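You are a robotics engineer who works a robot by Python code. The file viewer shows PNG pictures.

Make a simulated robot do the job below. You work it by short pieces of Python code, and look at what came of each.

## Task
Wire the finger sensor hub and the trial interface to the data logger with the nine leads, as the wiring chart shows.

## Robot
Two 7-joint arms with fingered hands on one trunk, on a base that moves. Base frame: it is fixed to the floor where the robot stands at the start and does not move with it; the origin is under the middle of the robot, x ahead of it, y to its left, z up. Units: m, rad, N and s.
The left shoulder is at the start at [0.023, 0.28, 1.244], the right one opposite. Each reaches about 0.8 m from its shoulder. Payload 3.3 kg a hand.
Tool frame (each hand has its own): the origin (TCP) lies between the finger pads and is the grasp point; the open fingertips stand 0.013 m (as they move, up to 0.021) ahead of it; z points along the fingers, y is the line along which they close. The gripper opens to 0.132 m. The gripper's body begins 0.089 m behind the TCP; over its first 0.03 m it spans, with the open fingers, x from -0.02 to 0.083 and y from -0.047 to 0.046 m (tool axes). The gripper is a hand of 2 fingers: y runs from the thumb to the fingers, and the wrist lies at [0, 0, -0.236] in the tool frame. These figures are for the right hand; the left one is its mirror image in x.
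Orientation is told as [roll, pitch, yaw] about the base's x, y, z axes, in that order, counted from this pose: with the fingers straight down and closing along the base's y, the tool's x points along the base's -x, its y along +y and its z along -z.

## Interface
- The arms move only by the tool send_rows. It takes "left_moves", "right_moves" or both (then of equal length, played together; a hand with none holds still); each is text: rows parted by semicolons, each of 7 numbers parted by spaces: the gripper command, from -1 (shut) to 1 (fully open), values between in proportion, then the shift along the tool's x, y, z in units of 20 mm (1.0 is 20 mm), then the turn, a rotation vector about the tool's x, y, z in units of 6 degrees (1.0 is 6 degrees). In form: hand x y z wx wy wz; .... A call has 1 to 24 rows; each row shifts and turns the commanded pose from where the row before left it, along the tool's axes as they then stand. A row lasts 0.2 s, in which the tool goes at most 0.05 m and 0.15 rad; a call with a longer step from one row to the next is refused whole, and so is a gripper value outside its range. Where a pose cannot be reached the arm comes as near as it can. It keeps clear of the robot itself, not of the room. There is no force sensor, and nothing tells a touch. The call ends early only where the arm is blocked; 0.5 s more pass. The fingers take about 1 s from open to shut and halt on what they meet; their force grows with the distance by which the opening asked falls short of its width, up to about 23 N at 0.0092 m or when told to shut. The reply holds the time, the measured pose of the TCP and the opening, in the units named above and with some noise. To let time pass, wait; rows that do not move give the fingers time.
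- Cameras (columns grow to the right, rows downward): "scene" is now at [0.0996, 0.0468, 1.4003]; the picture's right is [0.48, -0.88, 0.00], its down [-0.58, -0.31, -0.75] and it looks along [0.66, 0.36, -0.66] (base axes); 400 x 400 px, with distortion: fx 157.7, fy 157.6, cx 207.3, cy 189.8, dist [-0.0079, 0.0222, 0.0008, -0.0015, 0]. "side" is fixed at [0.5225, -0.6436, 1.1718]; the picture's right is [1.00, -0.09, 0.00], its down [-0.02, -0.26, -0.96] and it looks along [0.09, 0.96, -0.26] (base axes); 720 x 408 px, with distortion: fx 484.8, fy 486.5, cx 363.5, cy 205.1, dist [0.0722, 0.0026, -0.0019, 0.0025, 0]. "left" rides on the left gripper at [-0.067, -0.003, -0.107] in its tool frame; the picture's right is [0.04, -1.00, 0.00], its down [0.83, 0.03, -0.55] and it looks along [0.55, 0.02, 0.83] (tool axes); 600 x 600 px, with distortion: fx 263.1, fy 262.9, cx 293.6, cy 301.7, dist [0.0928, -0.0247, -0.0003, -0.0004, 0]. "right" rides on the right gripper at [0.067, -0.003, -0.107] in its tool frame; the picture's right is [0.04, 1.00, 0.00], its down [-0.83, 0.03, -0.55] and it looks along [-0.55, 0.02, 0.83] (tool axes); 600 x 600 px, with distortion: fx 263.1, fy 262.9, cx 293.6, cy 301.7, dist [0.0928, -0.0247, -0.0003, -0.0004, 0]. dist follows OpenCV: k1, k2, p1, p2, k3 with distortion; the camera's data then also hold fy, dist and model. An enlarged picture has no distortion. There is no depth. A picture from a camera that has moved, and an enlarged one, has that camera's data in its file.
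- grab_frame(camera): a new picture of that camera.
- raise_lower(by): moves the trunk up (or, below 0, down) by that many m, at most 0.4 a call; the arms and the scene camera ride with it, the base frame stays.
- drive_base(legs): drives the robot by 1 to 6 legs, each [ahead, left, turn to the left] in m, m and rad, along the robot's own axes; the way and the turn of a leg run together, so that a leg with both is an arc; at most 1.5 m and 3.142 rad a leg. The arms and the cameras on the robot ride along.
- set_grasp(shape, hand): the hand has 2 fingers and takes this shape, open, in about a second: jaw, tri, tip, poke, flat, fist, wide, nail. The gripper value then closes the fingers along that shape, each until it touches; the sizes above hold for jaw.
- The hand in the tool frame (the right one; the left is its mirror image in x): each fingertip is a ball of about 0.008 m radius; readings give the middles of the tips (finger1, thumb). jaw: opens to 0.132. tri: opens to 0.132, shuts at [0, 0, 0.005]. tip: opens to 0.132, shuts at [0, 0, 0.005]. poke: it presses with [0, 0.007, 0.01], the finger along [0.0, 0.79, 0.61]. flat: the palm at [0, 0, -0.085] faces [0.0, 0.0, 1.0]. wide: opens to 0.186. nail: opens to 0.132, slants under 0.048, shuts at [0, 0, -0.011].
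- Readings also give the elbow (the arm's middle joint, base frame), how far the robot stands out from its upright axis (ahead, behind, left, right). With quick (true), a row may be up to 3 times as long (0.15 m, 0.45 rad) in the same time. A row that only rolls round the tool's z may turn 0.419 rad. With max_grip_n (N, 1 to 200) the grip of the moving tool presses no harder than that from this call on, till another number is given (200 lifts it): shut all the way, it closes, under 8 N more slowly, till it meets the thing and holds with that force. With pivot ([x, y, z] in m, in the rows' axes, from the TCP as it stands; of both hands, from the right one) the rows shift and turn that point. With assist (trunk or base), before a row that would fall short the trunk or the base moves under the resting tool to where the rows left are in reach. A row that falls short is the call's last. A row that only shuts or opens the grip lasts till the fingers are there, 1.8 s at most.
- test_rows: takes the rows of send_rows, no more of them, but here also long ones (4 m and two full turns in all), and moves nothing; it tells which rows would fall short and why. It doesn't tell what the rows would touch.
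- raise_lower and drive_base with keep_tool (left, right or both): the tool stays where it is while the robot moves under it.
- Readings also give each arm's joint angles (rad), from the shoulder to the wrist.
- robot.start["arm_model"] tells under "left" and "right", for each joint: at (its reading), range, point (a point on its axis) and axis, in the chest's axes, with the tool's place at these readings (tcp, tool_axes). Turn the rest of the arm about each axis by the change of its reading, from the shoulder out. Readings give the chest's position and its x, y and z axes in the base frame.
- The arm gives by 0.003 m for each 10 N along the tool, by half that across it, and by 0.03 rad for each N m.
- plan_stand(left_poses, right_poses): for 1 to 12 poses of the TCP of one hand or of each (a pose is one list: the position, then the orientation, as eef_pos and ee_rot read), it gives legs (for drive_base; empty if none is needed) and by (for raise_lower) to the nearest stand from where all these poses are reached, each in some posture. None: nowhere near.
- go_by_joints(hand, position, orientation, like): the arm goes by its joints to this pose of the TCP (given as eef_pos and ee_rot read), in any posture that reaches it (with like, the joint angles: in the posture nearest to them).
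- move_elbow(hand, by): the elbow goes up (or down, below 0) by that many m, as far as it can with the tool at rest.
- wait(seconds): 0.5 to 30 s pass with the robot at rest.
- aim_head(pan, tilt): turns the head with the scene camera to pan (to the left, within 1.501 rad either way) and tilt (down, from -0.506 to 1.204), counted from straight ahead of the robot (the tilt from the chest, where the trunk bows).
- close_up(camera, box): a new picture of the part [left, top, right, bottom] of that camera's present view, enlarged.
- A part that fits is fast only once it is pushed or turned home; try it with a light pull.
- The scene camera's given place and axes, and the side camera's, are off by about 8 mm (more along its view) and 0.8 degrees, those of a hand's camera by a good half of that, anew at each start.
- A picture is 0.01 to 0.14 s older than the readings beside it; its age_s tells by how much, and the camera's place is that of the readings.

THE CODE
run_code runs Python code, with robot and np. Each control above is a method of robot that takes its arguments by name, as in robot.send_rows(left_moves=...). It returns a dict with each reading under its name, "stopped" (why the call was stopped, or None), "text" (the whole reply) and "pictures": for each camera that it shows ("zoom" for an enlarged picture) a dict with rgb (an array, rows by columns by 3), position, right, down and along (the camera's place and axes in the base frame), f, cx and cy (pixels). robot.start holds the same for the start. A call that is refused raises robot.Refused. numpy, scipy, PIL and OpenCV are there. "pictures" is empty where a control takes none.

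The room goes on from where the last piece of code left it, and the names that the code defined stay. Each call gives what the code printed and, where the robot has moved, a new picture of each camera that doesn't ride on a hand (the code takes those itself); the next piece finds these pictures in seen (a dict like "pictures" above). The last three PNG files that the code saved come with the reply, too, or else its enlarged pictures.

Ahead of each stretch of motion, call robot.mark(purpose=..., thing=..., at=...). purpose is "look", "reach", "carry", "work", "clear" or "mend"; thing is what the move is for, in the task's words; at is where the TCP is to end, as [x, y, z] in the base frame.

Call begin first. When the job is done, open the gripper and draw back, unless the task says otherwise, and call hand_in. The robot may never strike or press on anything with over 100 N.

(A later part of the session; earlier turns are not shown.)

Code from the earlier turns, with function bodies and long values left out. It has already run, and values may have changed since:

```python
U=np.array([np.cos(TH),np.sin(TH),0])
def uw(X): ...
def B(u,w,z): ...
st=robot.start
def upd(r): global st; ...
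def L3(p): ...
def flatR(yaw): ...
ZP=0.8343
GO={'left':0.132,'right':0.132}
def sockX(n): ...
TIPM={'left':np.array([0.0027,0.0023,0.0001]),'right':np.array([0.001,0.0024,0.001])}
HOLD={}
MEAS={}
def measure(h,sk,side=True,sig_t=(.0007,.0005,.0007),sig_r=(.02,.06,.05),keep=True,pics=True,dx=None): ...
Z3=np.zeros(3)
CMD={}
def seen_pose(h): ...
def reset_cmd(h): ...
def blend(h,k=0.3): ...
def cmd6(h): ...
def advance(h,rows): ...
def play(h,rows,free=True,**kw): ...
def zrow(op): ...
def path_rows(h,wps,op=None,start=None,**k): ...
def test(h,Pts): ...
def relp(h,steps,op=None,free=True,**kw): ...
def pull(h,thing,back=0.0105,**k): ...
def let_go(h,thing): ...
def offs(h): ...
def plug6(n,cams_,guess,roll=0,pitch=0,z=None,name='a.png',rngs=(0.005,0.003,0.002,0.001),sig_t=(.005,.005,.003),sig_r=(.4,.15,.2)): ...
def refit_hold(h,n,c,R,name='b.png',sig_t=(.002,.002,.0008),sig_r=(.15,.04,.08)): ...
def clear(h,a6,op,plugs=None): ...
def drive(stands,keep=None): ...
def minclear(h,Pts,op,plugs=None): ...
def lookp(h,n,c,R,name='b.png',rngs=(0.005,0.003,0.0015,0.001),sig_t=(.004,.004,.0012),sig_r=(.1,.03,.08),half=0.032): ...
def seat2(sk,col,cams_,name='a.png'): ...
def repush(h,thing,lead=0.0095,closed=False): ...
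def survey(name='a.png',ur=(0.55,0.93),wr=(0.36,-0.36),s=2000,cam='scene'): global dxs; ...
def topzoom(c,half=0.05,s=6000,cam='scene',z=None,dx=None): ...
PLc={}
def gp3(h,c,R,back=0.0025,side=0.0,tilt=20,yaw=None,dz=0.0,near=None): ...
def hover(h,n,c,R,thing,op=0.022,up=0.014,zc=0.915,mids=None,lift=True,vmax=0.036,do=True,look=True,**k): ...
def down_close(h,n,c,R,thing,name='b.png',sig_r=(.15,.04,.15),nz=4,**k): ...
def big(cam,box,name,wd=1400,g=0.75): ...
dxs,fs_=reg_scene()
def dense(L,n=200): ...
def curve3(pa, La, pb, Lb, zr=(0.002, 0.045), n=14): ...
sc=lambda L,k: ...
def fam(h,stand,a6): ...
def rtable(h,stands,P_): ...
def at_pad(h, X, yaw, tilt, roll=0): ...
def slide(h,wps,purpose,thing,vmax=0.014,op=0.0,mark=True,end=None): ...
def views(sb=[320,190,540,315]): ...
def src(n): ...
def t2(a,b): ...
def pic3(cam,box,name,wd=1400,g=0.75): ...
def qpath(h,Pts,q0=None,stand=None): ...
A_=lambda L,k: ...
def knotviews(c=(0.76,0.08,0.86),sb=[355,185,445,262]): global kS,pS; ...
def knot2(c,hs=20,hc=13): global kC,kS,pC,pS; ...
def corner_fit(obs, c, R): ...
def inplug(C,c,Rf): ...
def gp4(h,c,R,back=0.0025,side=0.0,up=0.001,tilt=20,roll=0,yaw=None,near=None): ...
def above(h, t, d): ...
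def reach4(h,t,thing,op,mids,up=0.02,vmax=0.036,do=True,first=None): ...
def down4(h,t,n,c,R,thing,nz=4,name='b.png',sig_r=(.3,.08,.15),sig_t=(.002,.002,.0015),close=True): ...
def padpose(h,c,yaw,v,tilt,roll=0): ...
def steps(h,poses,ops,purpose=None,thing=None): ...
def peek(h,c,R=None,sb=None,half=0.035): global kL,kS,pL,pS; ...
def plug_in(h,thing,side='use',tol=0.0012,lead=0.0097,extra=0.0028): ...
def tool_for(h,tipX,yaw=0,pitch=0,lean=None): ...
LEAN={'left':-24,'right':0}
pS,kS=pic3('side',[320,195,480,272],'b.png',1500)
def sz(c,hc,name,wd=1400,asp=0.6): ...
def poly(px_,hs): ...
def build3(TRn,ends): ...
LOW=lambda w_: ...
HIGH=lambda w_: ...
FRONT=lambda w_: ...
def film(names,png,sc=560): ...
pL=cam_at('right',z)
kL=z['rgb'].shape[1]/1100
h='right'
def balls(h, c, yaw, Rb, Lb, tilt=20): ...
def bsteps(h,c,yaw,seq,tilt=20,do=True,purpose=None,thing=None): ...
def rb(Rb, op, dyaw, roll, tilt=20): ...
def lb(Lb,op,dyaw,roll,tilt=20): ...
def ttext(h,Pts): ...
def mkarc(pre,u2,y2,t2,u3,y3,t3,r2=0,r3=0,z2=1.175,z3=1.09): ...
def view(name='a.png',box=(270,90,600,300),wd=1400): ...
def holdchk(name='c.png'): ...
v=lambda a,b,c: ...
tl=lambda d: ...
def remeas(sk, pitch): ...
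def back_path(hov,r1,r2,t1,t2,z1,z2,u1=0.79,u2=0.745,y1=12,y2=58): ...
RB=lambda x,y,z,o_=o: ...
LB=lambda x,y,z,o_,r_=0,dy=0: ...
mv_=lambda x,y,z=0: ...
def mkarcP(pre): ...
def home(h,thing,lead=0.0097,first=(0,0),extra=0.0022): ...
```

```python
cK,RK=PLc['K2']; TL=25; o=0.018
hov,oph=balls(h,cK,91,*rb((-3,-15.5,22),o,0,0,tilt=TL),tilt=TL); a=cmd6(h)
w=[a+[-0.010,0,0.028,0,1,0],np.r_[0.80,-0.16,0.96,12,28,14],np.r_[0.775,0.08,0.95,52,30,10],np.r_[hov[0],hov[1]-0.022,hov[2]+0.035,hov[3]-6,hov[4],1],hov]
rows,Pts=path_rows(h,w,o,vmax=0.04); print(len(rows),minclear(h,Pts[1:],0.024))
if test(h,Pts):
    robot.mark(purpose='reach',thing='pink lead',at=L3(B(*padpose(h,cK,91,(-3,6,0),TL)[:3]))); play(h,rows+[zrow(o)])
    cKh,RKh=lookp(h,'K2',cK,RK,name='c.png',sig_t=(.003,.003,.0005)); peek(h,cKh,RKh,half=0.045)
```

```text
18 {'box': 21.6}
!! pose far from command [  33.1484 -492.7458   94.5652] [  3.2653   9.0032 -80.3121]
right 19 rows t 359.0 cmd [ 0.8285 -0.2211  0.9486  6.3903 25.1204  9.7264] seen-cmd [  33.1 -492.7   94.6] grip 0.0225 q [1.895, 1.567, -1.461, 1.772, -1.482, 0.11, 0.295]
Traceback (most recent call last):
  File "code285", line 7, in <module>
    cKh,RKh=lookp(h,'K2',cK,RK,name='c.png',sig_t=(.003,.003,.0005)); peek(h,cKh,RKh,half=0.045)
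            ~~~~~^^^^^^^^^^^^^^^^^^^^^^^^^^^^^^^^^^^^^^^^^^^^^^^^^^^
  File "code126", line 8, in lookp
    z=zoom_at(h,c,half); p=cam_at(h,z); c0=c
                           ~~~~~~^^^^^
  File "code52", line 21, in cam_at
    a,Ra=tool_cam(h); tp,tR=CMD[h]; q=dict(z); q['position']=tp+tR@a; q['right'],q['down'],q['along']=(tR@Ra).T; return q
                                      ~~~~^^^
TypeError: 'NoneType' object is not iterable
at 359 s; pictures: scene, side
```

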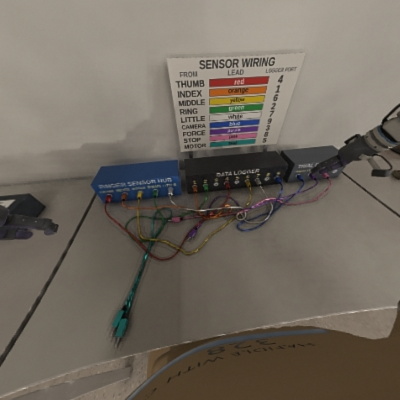

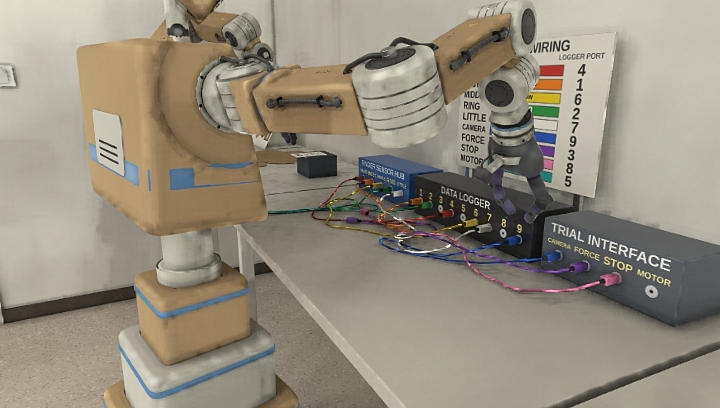

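```python
print(st['text'][:700]); reset_cmd(h); GO[h]=0.0225; a=cmd6(h); print(a.round(3))
for prm in [(22,14,0.97),(30,18,0.98),(16,10,0.96)]:
    w=[np.r_[0.81,-0.15,prm[2],14,30,prm[0]],np.r_[0.78,0.08,0.955,52,30,prm[1]],np.r_[hov[0],hov[1]-0.022,hov[2]+0.035,hov[3]-6,hov[4],1],hov]
    rows,Pts=path_rows(h,w,o,vmax=0.04); print(prm,len(rows),ttext(h,Pts)[:200].replace('\n',' '))
    if prm[0]==22: qpath(h,Pts)
```

```text
clock: 359.0
left_eef_pos: [0.4367, 0.7546, 0.9897]
left_ee_rot: [0.001, 0.348, -2.726]
left_grip_width: 0.0243
left_shape: jaw
left_fingertips: [[0.0006, 0.0183, 0.0049], [0.0, -0.0197, 0.0042]]
left_joint angles: [2.396, 0.684, -1.967, 2.196, -1.222, 0.209, 1.319]
left_elbow: [0.1629, 0.8174, 1.2997]
right_eef_pos: [0.8511, 0.1076, 0.9487]
right_ee_rot: [0.17, -0.438, 0.498]
right_grip_width: 0.0225
right_shape: jaw
right_fingertips: [[0.0007, 0.0191, 0.005], [0.0, -0.0187, 0.0045]]
right_joint angles: [1.895, 1.567, -1.461, 1.772, -1.482, 0.11, 0.295]
right_elbow: [0.6073, -0.1092, 1.1473]
right hand out of reach, approached as far as the arm can: row 4 (row 4: joint 1, 3, 5 at its end (1
[ 0.828 -0.221  0.949  6.39  25.12   9.726]
(22, 14, 0.97) 15 every row is in reach right fingertips at the last pose, as now bent (base frame): [[0.616, 0.546, 0.849], [0.652, 0.56, 0.85]]
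[ 0.828 -0.221  0.949  6.39  25.12   9.726] e 27.9 q [ 1.83  1.56 -1.39  1.77 -1.44  0.11  0.3 ] m 0.03 elbow [ 0.53 -0.33  1.15]
[ 0.824 -0.207  0.955  7.578 26.564 13.504] e 6.8 q [ 1.72  1.58 -1.28  1.79 -1.44  0.18  0.28] m 0.03 elbow [ 0.52 -0.34  1.15]
[ 0.816 -0.177  0.966 10.776 29.144 19.934] e 0.0 q [ 1.57  1.62 -1.15  1.82 -1.36  0.32  0.24] m 0.1 elbow [ 0.51 -0.34  1.15]
[ 0.808 -0.139  0.97  15.451 30.    21.953] e 0.0 q [ 1.49  1.6  -1.07  1.91 -1.31  0.36  0.27] m 0.15 elbow [ 0.51 -0.34  1.15]
[ 0.801 -0.1    0.969 21.065 30.    21.285] e 0.0 q [ 1.51  1.54 -1.08  1.99 -1.31  0.35  0.32] m 0.16 elbow [ 0.53 -0.33  1.14]
[ 0.794 -0.061  0.967 27.313 30.    20.122] e 0.0 q [ 1.62  1.47 -1.19  2.06 -1.29  0.34  0.36] m 0.17 elbow [ 0.55 -0.32  1.15]
[ 0.788 -0.021  0.965 33.946 30.    18.651] e 0.0 q [ 1.75  1.38 -1.35  2.1  -1.25  0.32  0.39] m 0.21 elbow [ 0.57 -0.31  1.15]
[ 0.783  0.018  0.961 40.832 30.    16.964] e 0.0 q [ 1.85  1.27 -1.48  2.13 -1.19  0.3   0.41] m 0.27 elbow [ 0.6  -0.3   1.16]
[ 0.781  0.057  0.958 47.873 30.    15.123] e 0.0 q [ 1.89  1.14 -1.57  2.12 -1.13  0.28  0.42] m 0.33 elbow [ 0.63 -0.27  1.17]
[ 0.78   0.096  0.953 54.96  29.889 13.086] e 0.0 q [ 1.9   1.   -1.61  2.08 -1.09  0.25  0.39] m 0.38 elbow [ 0.65 -0.24  1.18]
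[ 0.783  0.135  0.944 61.997 29.004 10.366] e 0.0 q [ 1.89  0.84 -1.65  2.   -1.06  0.23  0.35] m 0.4 elbow [ 0.68 -0.21  1.19]
[ 0.787  0.172  0.932 68.904 27.675  7.321] e 0.0 q [ 1.88  0.68 -1.69  1.9  -1.05  0.21  0.29] m 0.42 elbow [ 0.7  -0.16  1.2 ]
[ 0.792  0.207  0.916 75.781 26.241  4.255] e 0.0 q [ 1.86  0.53 -1.72  1.79 -1.03  0.2   0.21] m 0.43 elbow [ 0.71 -0.12  1.2 ]
[ 0.795  0.241  0.897 82.848 25.11   1.553] e 0.0 q [ 1.82  0.39 -1.74  1.66 -1.02  0.18  0.1 ] m 0.45 elbow [ 0.72 -0.08  1.19]
[ 0.795  0.266  0.867 89.272 25.     0.182] e 0.0 q [ 1.74  0.3  -1.75  1.53 -1.    0.16 -0.05] m 0.46 elbow [ 0.73 -0.05  1.17]
[ 0.795  0.272  0.854 91.    25.     0.   ] e 0.0 q [ 1.7   0.28 -1.73  1.49 -1.    0.15 -0.11] m 0.46 elbow [ 0.73 -0.05  1.16]
(30, 18, 0.98) 16 right hand would fall short: row 1 (row 1: joint 5 at its end (1 is at the shoulder); short by 0.01 m and 0.07 rad; another posture of the arm reaches the last pose; with assist the robot looks for a 
(16, 10, 0.96) 15 every row is in reach right fingertips at the last pose, as now bent (base frame): [[0.616, 0.546, 0.85], [0.651, 0.56, 0.85]]
at 359 s; pictures: scene, side
```

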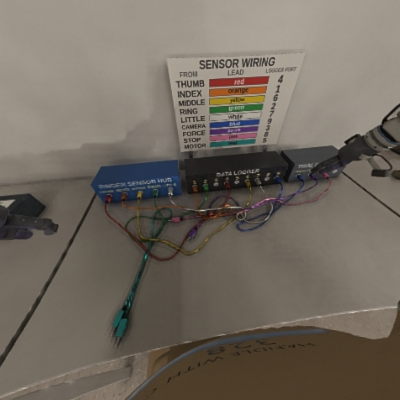

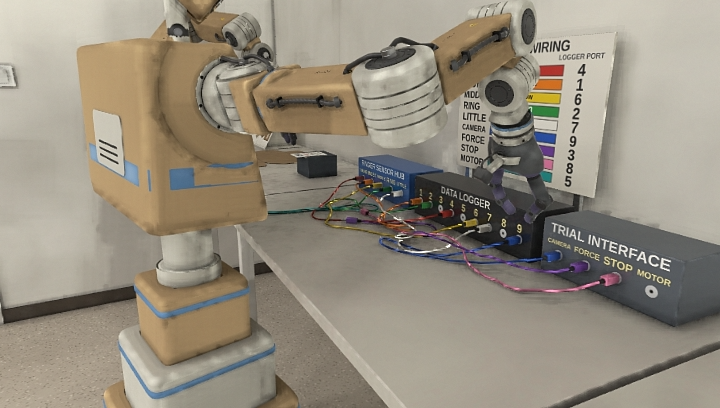

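```python
def play(h,rows,free=True,**kw):
    for i in range(0,len(rows),24):
        part=rows[i:i+24]; r=upd(robot.send_rows(**{h+'_moves':'; '.join(part)},**kw)); advance(h,part)
        if r.get('stopped') or 'out of reach' in r['text']:
            reset_cmd(h); t_=r['text']; print('SHORT',t_[max(t_.find('out of reach')-20,0):][:300]); raise RuntimeError('move ended early')
    e=blend(h) if free else uw(seen_pose(h)[0]-CMD[h][0])*1000
    print(h,len(rows),'rows t',st['clock'],'cmd',cmd6(h).round(4),'seen-cmd',e.round(1),'grip',st[h+'_grip_width'],'q',st[h+'_joint angles']); return r
w=[np.r_[0.812,-0.15,0.948,14,29,21],np.r_[0.78,0.08,0.945,52,30,13],np.r_[hov[0],hov[1]-0.022,hov[2]+0.035,hov[3]-6,hov[4],1],hov]
rows,Pts=path_rows(h,w,o,vmax=0.04); qpath(h,Pts[:4])
if test(h,Pts):
    play(h,rows+[zrow(o)])
    cKh,RKh=lookp(h,'K2',cK,RK,name='c.png',sig_t=(.003,.003,.0005)); peek(h,cKh,RKh,half=0.045)
```

```text
[ 0.828 -0.221  0.949  6.39  25.12   9.726] e 27.9 q [ 1.83  1.56 -1.39  1.77 -1.44  0.11  0.3 ] m 0.03 elbow [ 0.53 -0.33  1.15]
[ 0.824 -0.206  0.948  7.75  26.306 13.463] e 0.0 q [ 1.7   1.59 -1.29  1.8  -1.42  0.18  0.28] m 0.04 elbow [ 0.52 -0.34  1.14]
[ 0.817 -0.173  0.948 11.305 28.373 19.622] e 0.0 q [ 1.55  1.62 -1.2   1.84 -1.3   0.3   0.24] m 0.16 elbow [ 0.51 -0.34  1.14]
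[ 0.809 -0.134  0.948 16.03  29.154 20.917] e 0.0 q [ 1.47  1.6  -1.14  1.93 -1.25  0.32  0.28] m 0.22 elbow [ 0.52 -0.34  1.14]
Traceback (most recent call last):
  File "code287", line 11, in <module>
    play(h,rows+[zrow(o)])
    ~~~~^^^^^^^^^^^^^^^^^^
  File "code287", line 3, in play
    part=rows[i:i+24]; r=upd(robot.send_rows(**{h+'_moves':'; '.join(part)},**kw)); advance(h,part)
                             ~~~~~~~~~~~~~~~^^^^^^^^^^^^^^^^^^^^^^^^^^^^^^^^^^^^^
Refused: row 2 steps farther than a row can; nothing moved
at 359 s; pictures: scene, side
```

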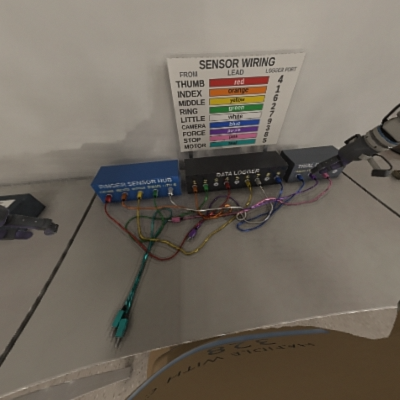

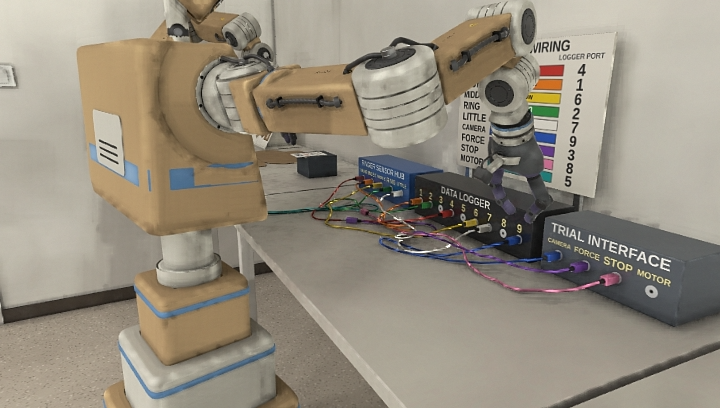

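```python
rows,Pts=path_rows(h,w,o,vmax=0.04,wmax=0.118)
if test(h,Pts):
    play(h,rows+[zrow(o)])
    cKh,RKh=lookp(h,'K2',cK,RK,name='c.png',sig_t=(.003,.003,.0005)); peek(h,cKh,RKh,half=0.045)
```

```text
right 17 rows t 363.4 cmd [ 0.7953  0.2718  0.8542 91.028  25.0187  0.0093] seen-cmd [-0.1  0.5  0.6] grip 0.0189 q [1.7, 0.3, -1.716, 1.522, -1.016, 0.141, -0.11]
plug [0.7917 0.273  0.8304] moved [-2.  -2.8 -0.6] dz -1.2 ypr [90.1  0.   1. ] 137
at 363 s; pictures: scene, side, c.png, a.png, b.png
```

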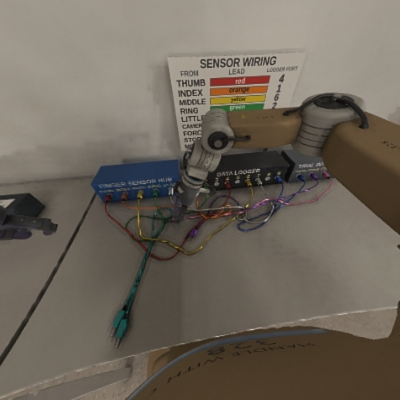

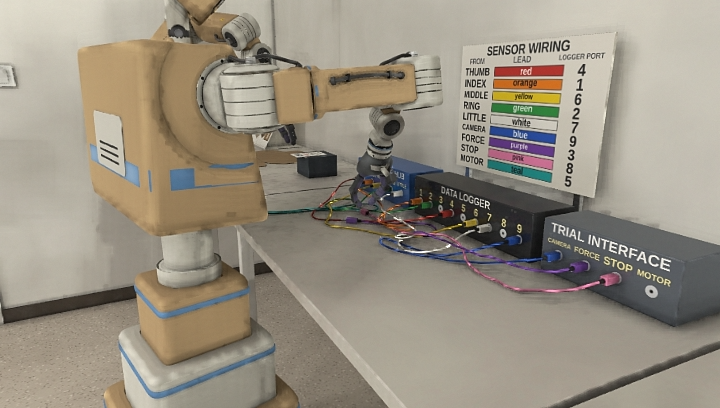

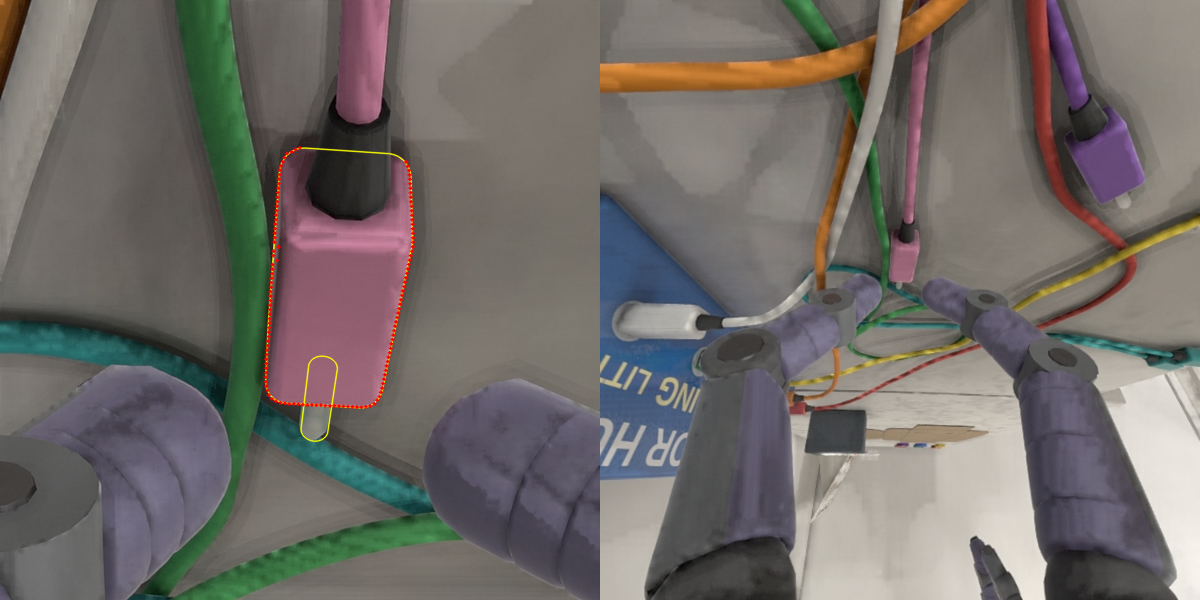

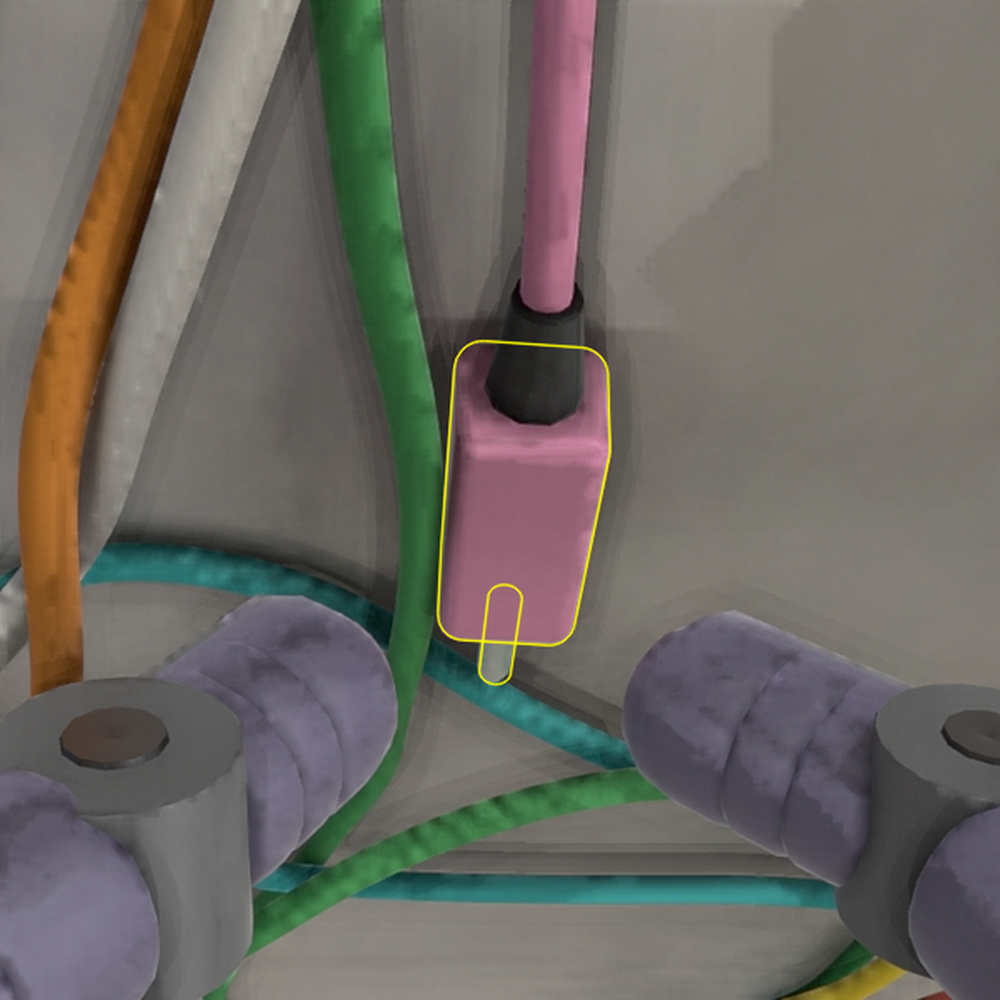

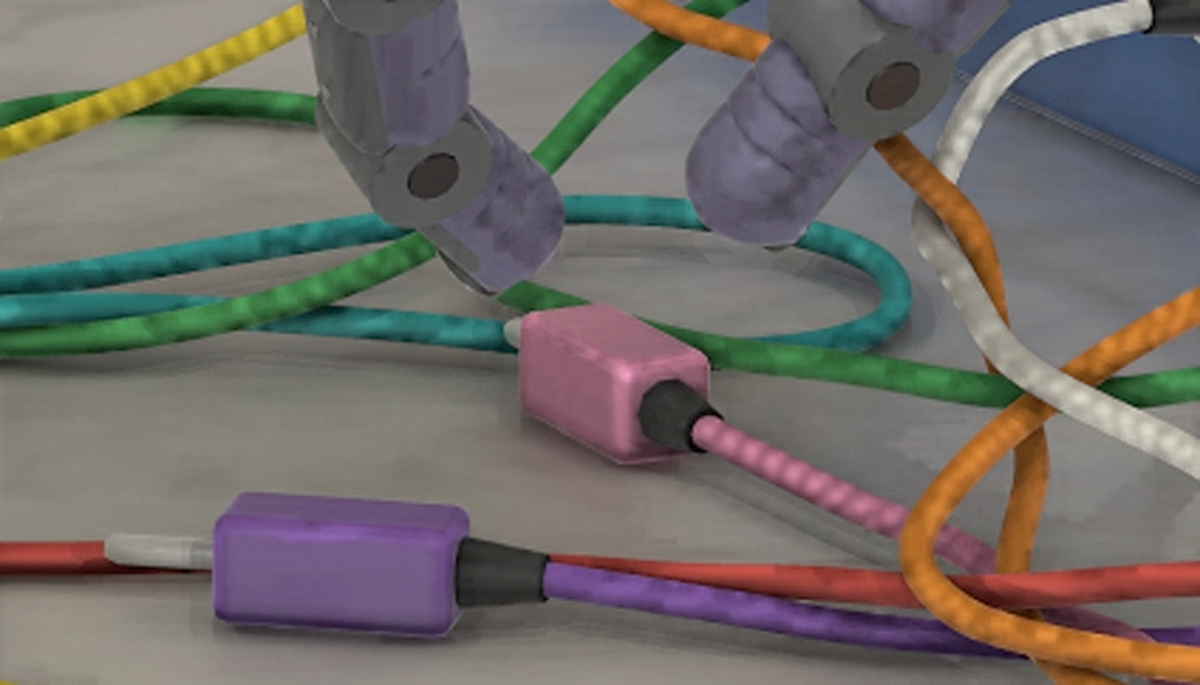

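```python
Rf=flatR(np.radians(90.1)); c0=np.r_[cKh[:2],ZP]+Rf@np.array([0.001,0,0])
g_=curve3(pL,A_([(345,10),(360,170),(385,320),(415,430),(420,540),(412,640)],kL),pS,A_([(510,293),(585,307),(660,332),(730,351),(850,368),(1000,390)],kS),zr=(0.002,0.03),n=9); print(inplug(g_,c0,Rf))
```

```text
[[-55.2 -14.3  12.6   0. ]
 [-49.9 -13.9  11.7   0.1]
 [-44.  -13.5  10.8   0.6]
 [-36.9 -13.    9.3   0.5]
 [-29.3 -11.8   8.1   0.5]
 [-21.1 -10.    7.2   0.4]
 [-11.2  -8.8   6.    0.2]
 [  0.6  -8.6   4.8   0.2]
 [ 14.2  -8.8   3.6   0.5]]
at 363 s; pictures: none, as the robot has not moved
```

```python
RB=lambda x,y,z,o_=o:rb((x,y,z),o_,0,0,tilt=TL)
seq=[RB(-17,-9,21),RB(-29,-4.5,16),RB(-30,-4.5,11.3),RB(-29,-11,9),RB(-25,-16.5,5.8),RB(-15,-17.5,4.5),RB(-5,-16.5,4),RB(-3,-13,2.8),RB(-3,-11.5,2.3)]
bsteps(h,c0,90.1,seq,tilt=TL)
cKh,RKh=lookp(h,'K2',cKh+Rf@np.array([0,0.003,0]),RKh,name=None,sig_t=(.003,.003,.0005)); peek(h,cKh,RKh,half=0.04)
tp,tR=CMD[h]; print('pad in plug',(RKh.T@(tp+tR@TIPM[h]-cKh)*1000).round(1))
```

```text
[[ 0.7868  0.2558  0.853  90.1    25.      0.      0.018 ]
 [ 0.7824  0.2438  0.848  90.1    25.      0.      0.018 ]
 [ 0.7824  0.2428  0.8433 90.1    25.      0.      0.018 ]
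 [ 0.7889  0.2438  0.841  90.1    25.      0.      0.018 ]
 [ 0.7944  0.2478  0.8378 90.1    25.      0.      0.018 ]
 [ 0.7953  0.2578  0.8365 90.1    25.      0.      0.018 ]
 [ 0.7943  0.2678  0.836  90.1    25.      0.      0.018 ]
 [ 0.7908  0.2698  0.8348 90.1    25.      0.      0.018 ]
 [ 0.7893  0.2698  0.8343 90.1    25.      0.      0.018 ]]
right 9 rows t 365.6 cmd [ 0.7895  0.2698  0.8346 90.0907 25.0071 -0.0223] seen-cmd [0.5 0.1 1. ] grip 0.0165 q [1.634, 0.311, -1.728, 1.539, -0.984, 0.075, -0.112]
plug [0.7894 0.2738 0.8293] moved [ 0.7  0.8 -1.1] dz -2.3 ypr [92.1  0.4  0.1] 136
pad in plug [-2.7  3.2  2.9]
at 366 s; pictures: scene, side, a.png, b.png
```

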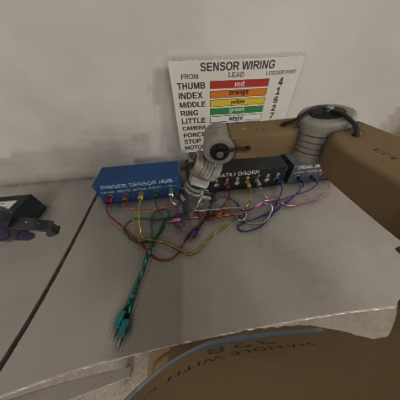

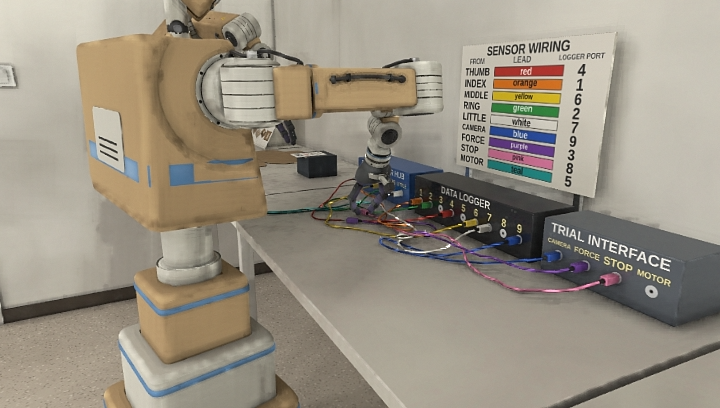

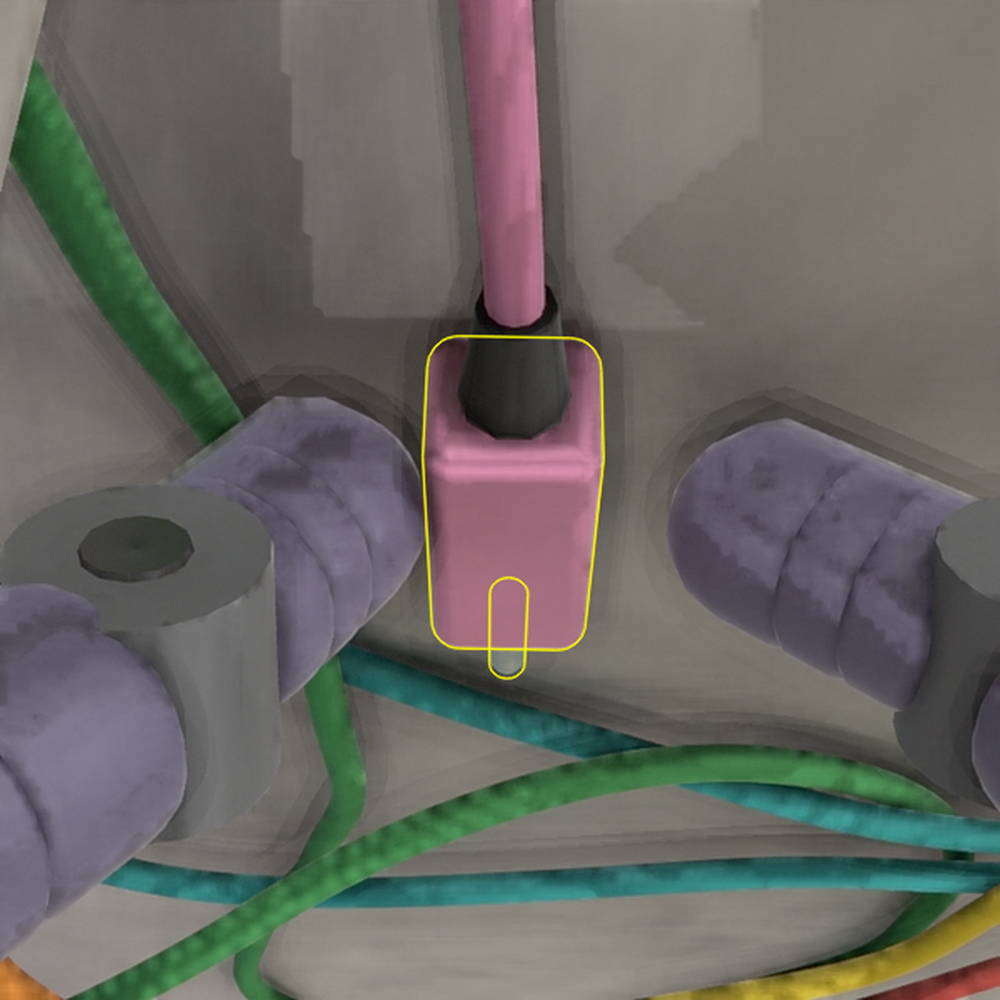

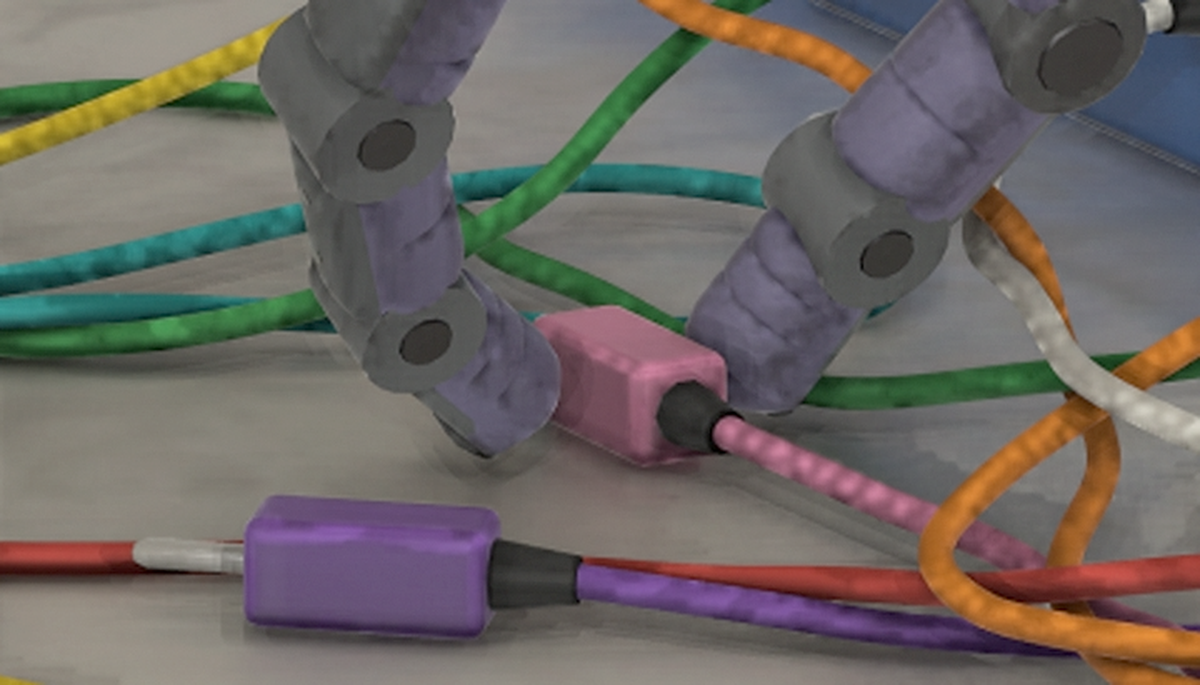

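```python
play(h,[zrow(0)]*3)
print(refit_hold(h,'K2',cKh+Rf@np.array([0,0.003,0.001]),RKh,name='c.png'))
for ln in (0,5,9,13):
    t_=tool_for(h,sockX('8')+0.0135*U,lean=ln); print(ln,t_.round(3),clear(h,t_,0.011),clear(h,t_,0.019))
```

```text
right 3 rows t 366.6 cmd [ 0.7897  0.2697  0.8349 90.0842 25.0251 -0.0109] seen-cmd [ 0.9 -0.3  0.9] grip 0.0065 q [1.634, 0.309, -1.728, 1.538, -0.984, 0.077, -0.113]
held K2 ypr [91.9  1.  -1. ] dz -1.6 pad in plug frame [-2.2 -0.2  2.5] 75
False
0 [ 0.896 -0.099  0.869 -1.786 24.073 -0.003] {'box': 7.7, '9': 7.7, '7': 5.2} {'box': 7.6, '9': 4.3, '7': 2.7}
5 [ 0.896 -0.1    0.869 -4.006 23.82   5.462] {'box': 7.7, '9': 5.7, '7': 7.7} {'box': 7.6, '9': 2.3, '7': 5.0}
9 [ 0.896 -0.1    0.869 -5.752 23.48   9.813] {'box': 7.7, '9': 4.0, '7': 9.6} {'box': 7.6, '9': 0.6, '7': 6.9}
13 [ 0.896 -0.101  0.868 -7.46  23.02  14.138] {'box': 7.7, '9': 2.0, '7': 11.3} {'box': 7.6, '9': -1.2, '7': 8.6}
at 367 s; pictures: scene, side, c.png
```

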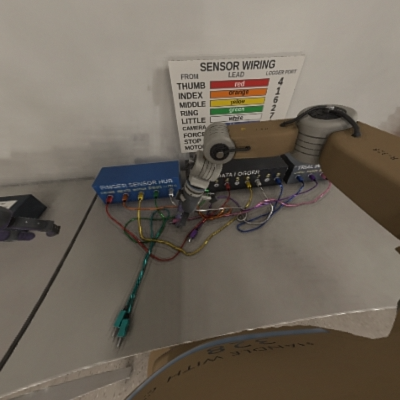

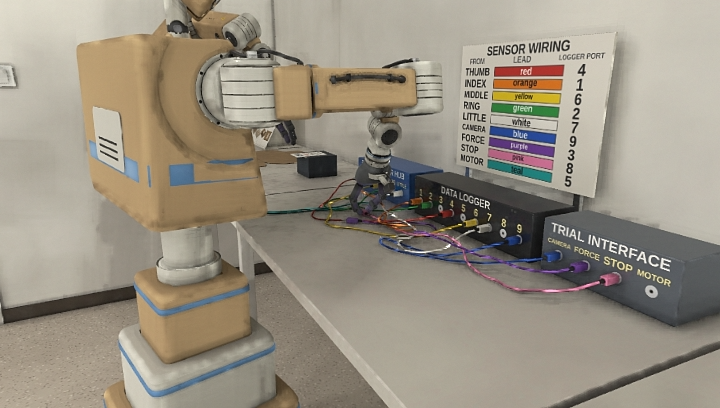

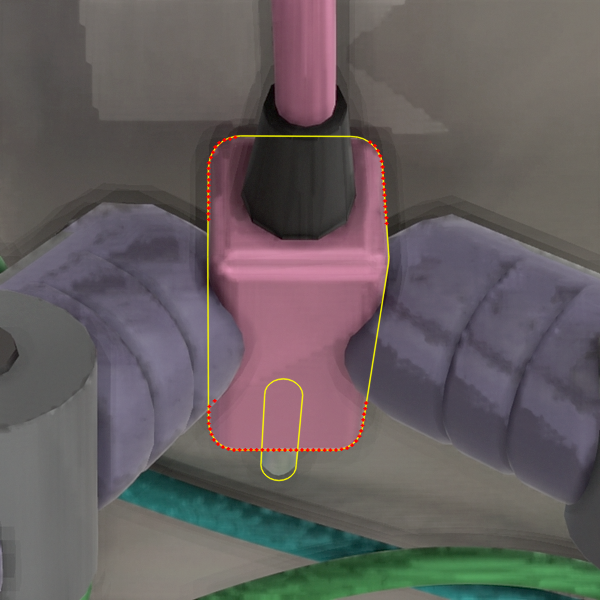

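```python
LEAN['right']=2.5; OPEN=0.019
pre=tool_for(h,sockX('8')-0.006*U); print(pre.round(3)); a=cmd6(h)
def mk8(pre): return [np.r_[a[0]-0.004,a[1]+0.001,0.868,88,26,0],np.r_[0.775,0.225,0.905,68,30,3],np.r_[0.775,0.11,0.925,35,32,8],np.r_[0.79,-0.01,0.922,10,30,10],np.r_[0.835,pre[1]+0.008,0.898,pre[3],pre[4]+3,5],pre-[0.012,0,-0.002,0,0,0],pre]
arc=mk8(pre); rows,Pts=path_rows(h,arc,0.0,vmax=0.024,wmax=0.125); print(len(rows),minclear(h,Pts,0.011)); k=int(np.argmin(abs(Pts[:,1]-0.04))); print(k,Pts[k].round(3))
if test(h,Pts):
    robot.mark(purpose='carry',thing='pink lead',at=L3(B(*pre[:3]))); play(h,rows[:k]); view('a.png',(310,150,550,280)); holdchk(); knot2((0.795,0.10,0.85),hs=45,hc=28)
```

```text
[ 0.877 -0.1    0.869 -2.9   23.971  2.732]
22 {'box': 27.2, '9': 10.2, '7': 10.0}
13 [ 0.781  0.036  0.924 18.692 31.071  9.578]
right 13 rows t 369.7 cmd [ 0.781   0.0356  0.9234 18.728  31.0535  9.5239] seen-cmd [-1.2 -1.1 -1.5] grip 0.0053 q [1.81, 1.11, -1.567, 2.464, -1.274, -0.257, 1.173]
held K2 ypr [21.3 15.1  7.6] dz 87.91 pad in plug frame [-2.7 -0.4  3. ] 74
slip mm [-0.7  0.1  0.4] turn [ 0.  -7.9 -2. ]
at 372 s; pictures: scene, side, c.png, a.png, b.png
```

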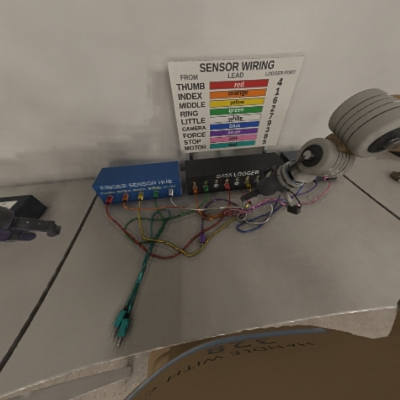

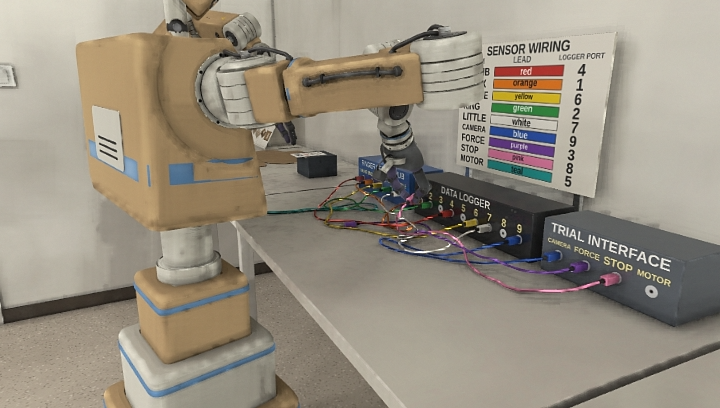

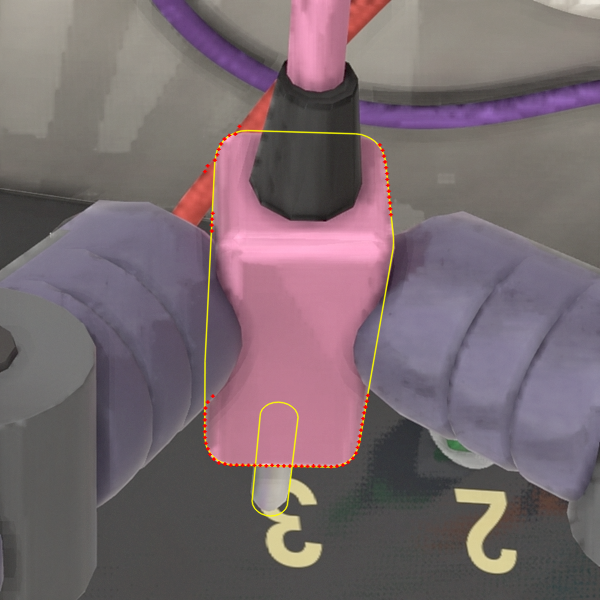

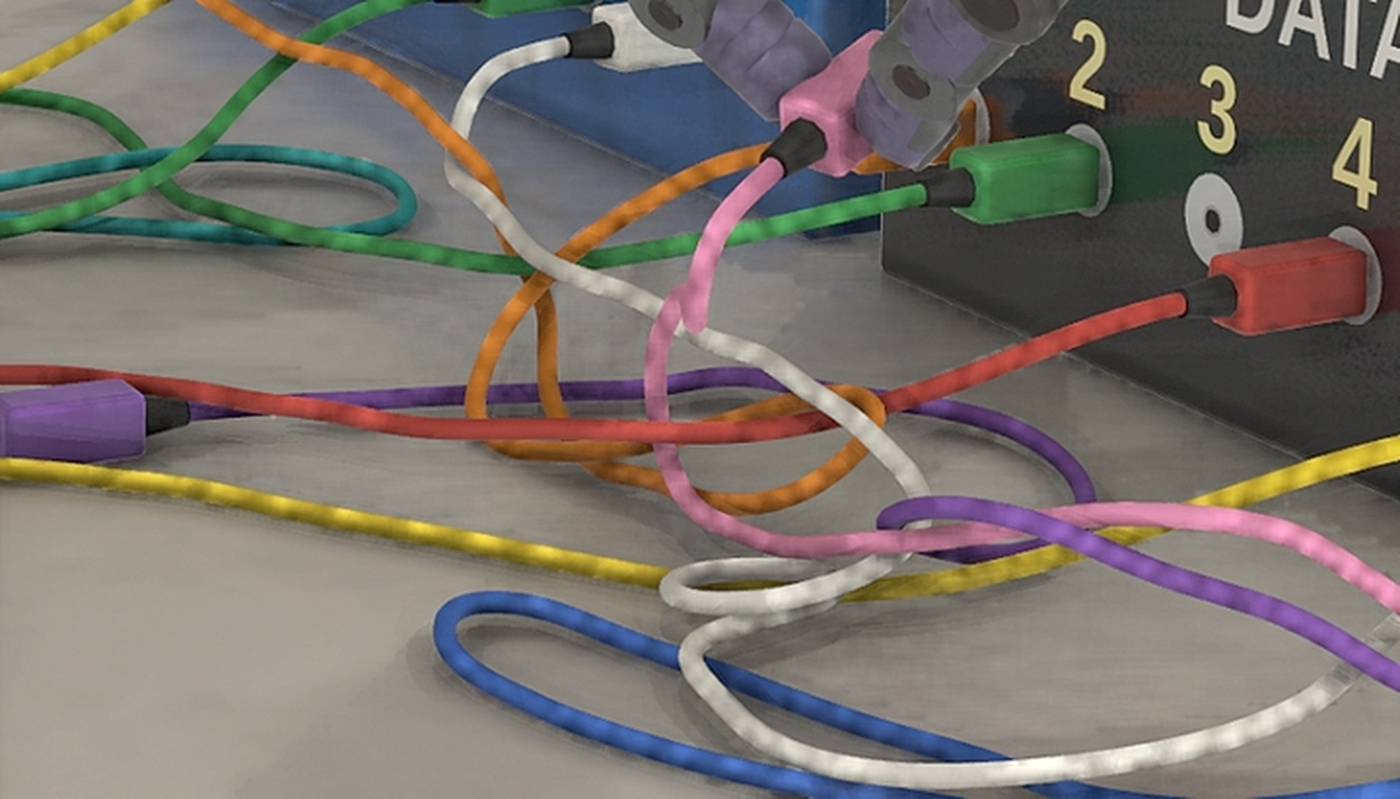

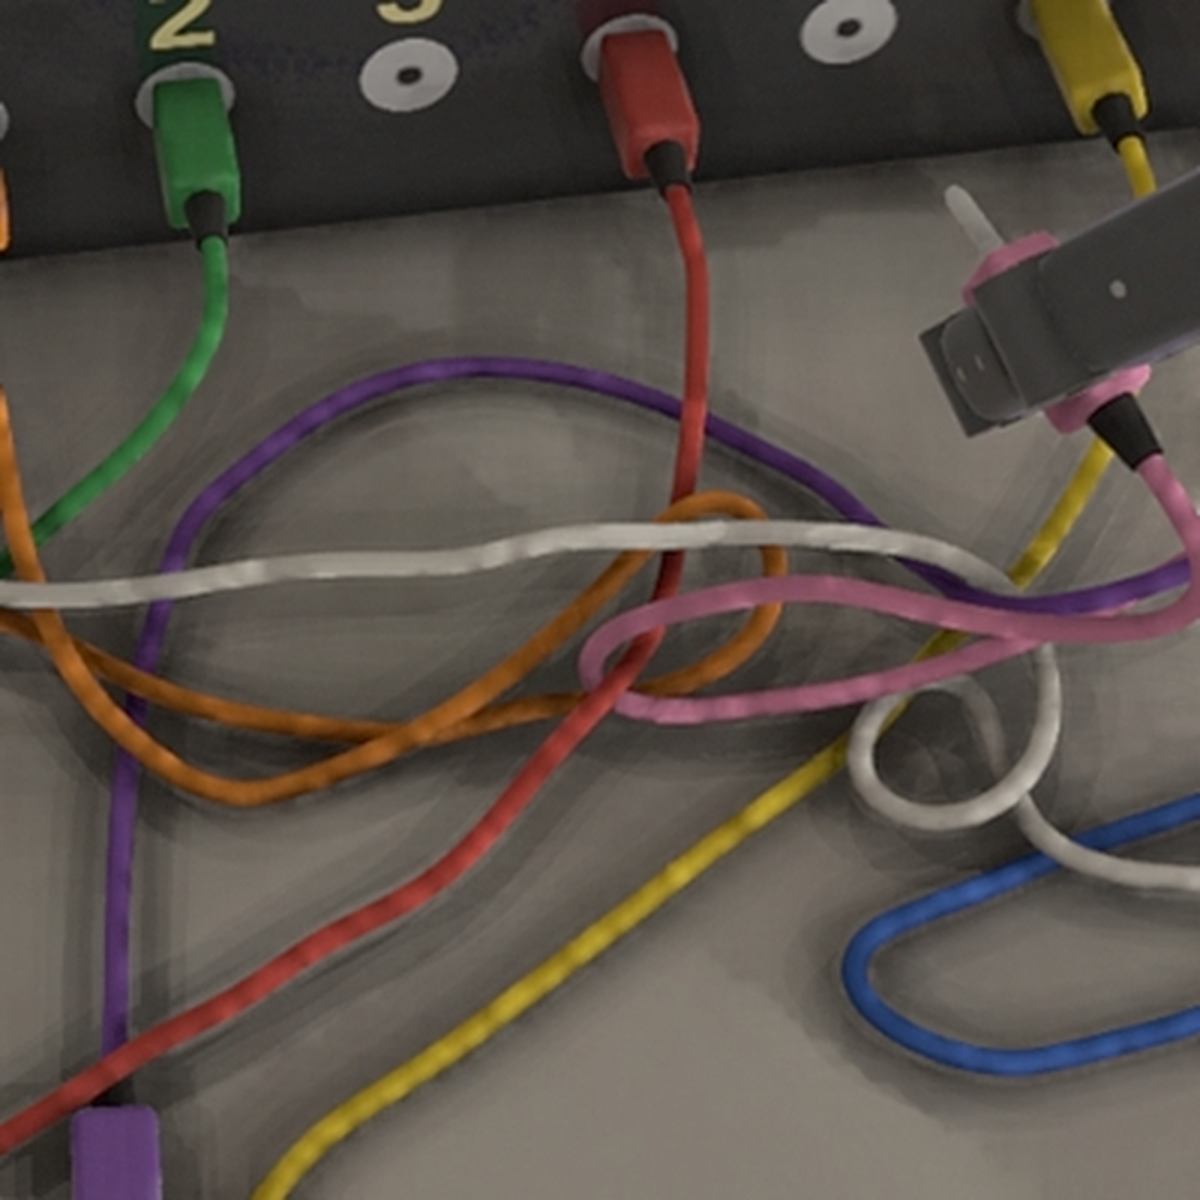

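```python
pre=tool_for(h,sockX('8')-0.006*U); print(pre.round(3))
w=[np.r_[0.80,-0.045,0.915,6,27,8],np.r_[0.838,pre[1]+0.005,0.894,pre[3],pre[4]+3,4],pre-[0.012,0,-0.002,0,0,0],pre]
rows,Pts=path_rows(h,w,0.0,vmax=0.024,wmax=0.125); print(len(rows),minclear(h,Pts,0.011))
if test(h,Pts):
    play(h,rows+[zrow(0)]); measure(h,'8',side='use',sig_t=(.001,.0007,.001),sig_r=(.04,.15,.1)); view('b.png',(310,150,640,310))
```

```text
[ 0.877 -0.1    0.87  -0.651 16.094  2.722]
10 {'box': 27.9, '9': 9.9, '7': 10.8}
right 11 rows t 375.4 cmd [ 0.8769 -0.0999  0.8702 -0.6807 16.1095  2.7045] seen-cmd [0.3 0.1 1.3] grip 0.006 q [1.894, 1.051, -1.885, 1.751, -1.267, -0.072, 0.904]
rings [('4', 35), ('5', 72), ('8', 55), ('CAMERA', 36)] corr [-1.44  0.17 -1.07 -0.79  1.92  0.01  0.04] rms 0.056999999999999995
hand: change [0.17 0.24 0.06] [-0.3 -3.5 -3.2] tip-socket [-6.33 -2.09  2.91] yaw,pitch,roll [-3.4  3.5  1.6] 77
both: tip-socket [-6.08 -2.14  2.85] yaw,pitch,roll [-3.6  3.8  1.2] [77, 27]
at 376 s; pictures: scene, side, a.png, b.png
```

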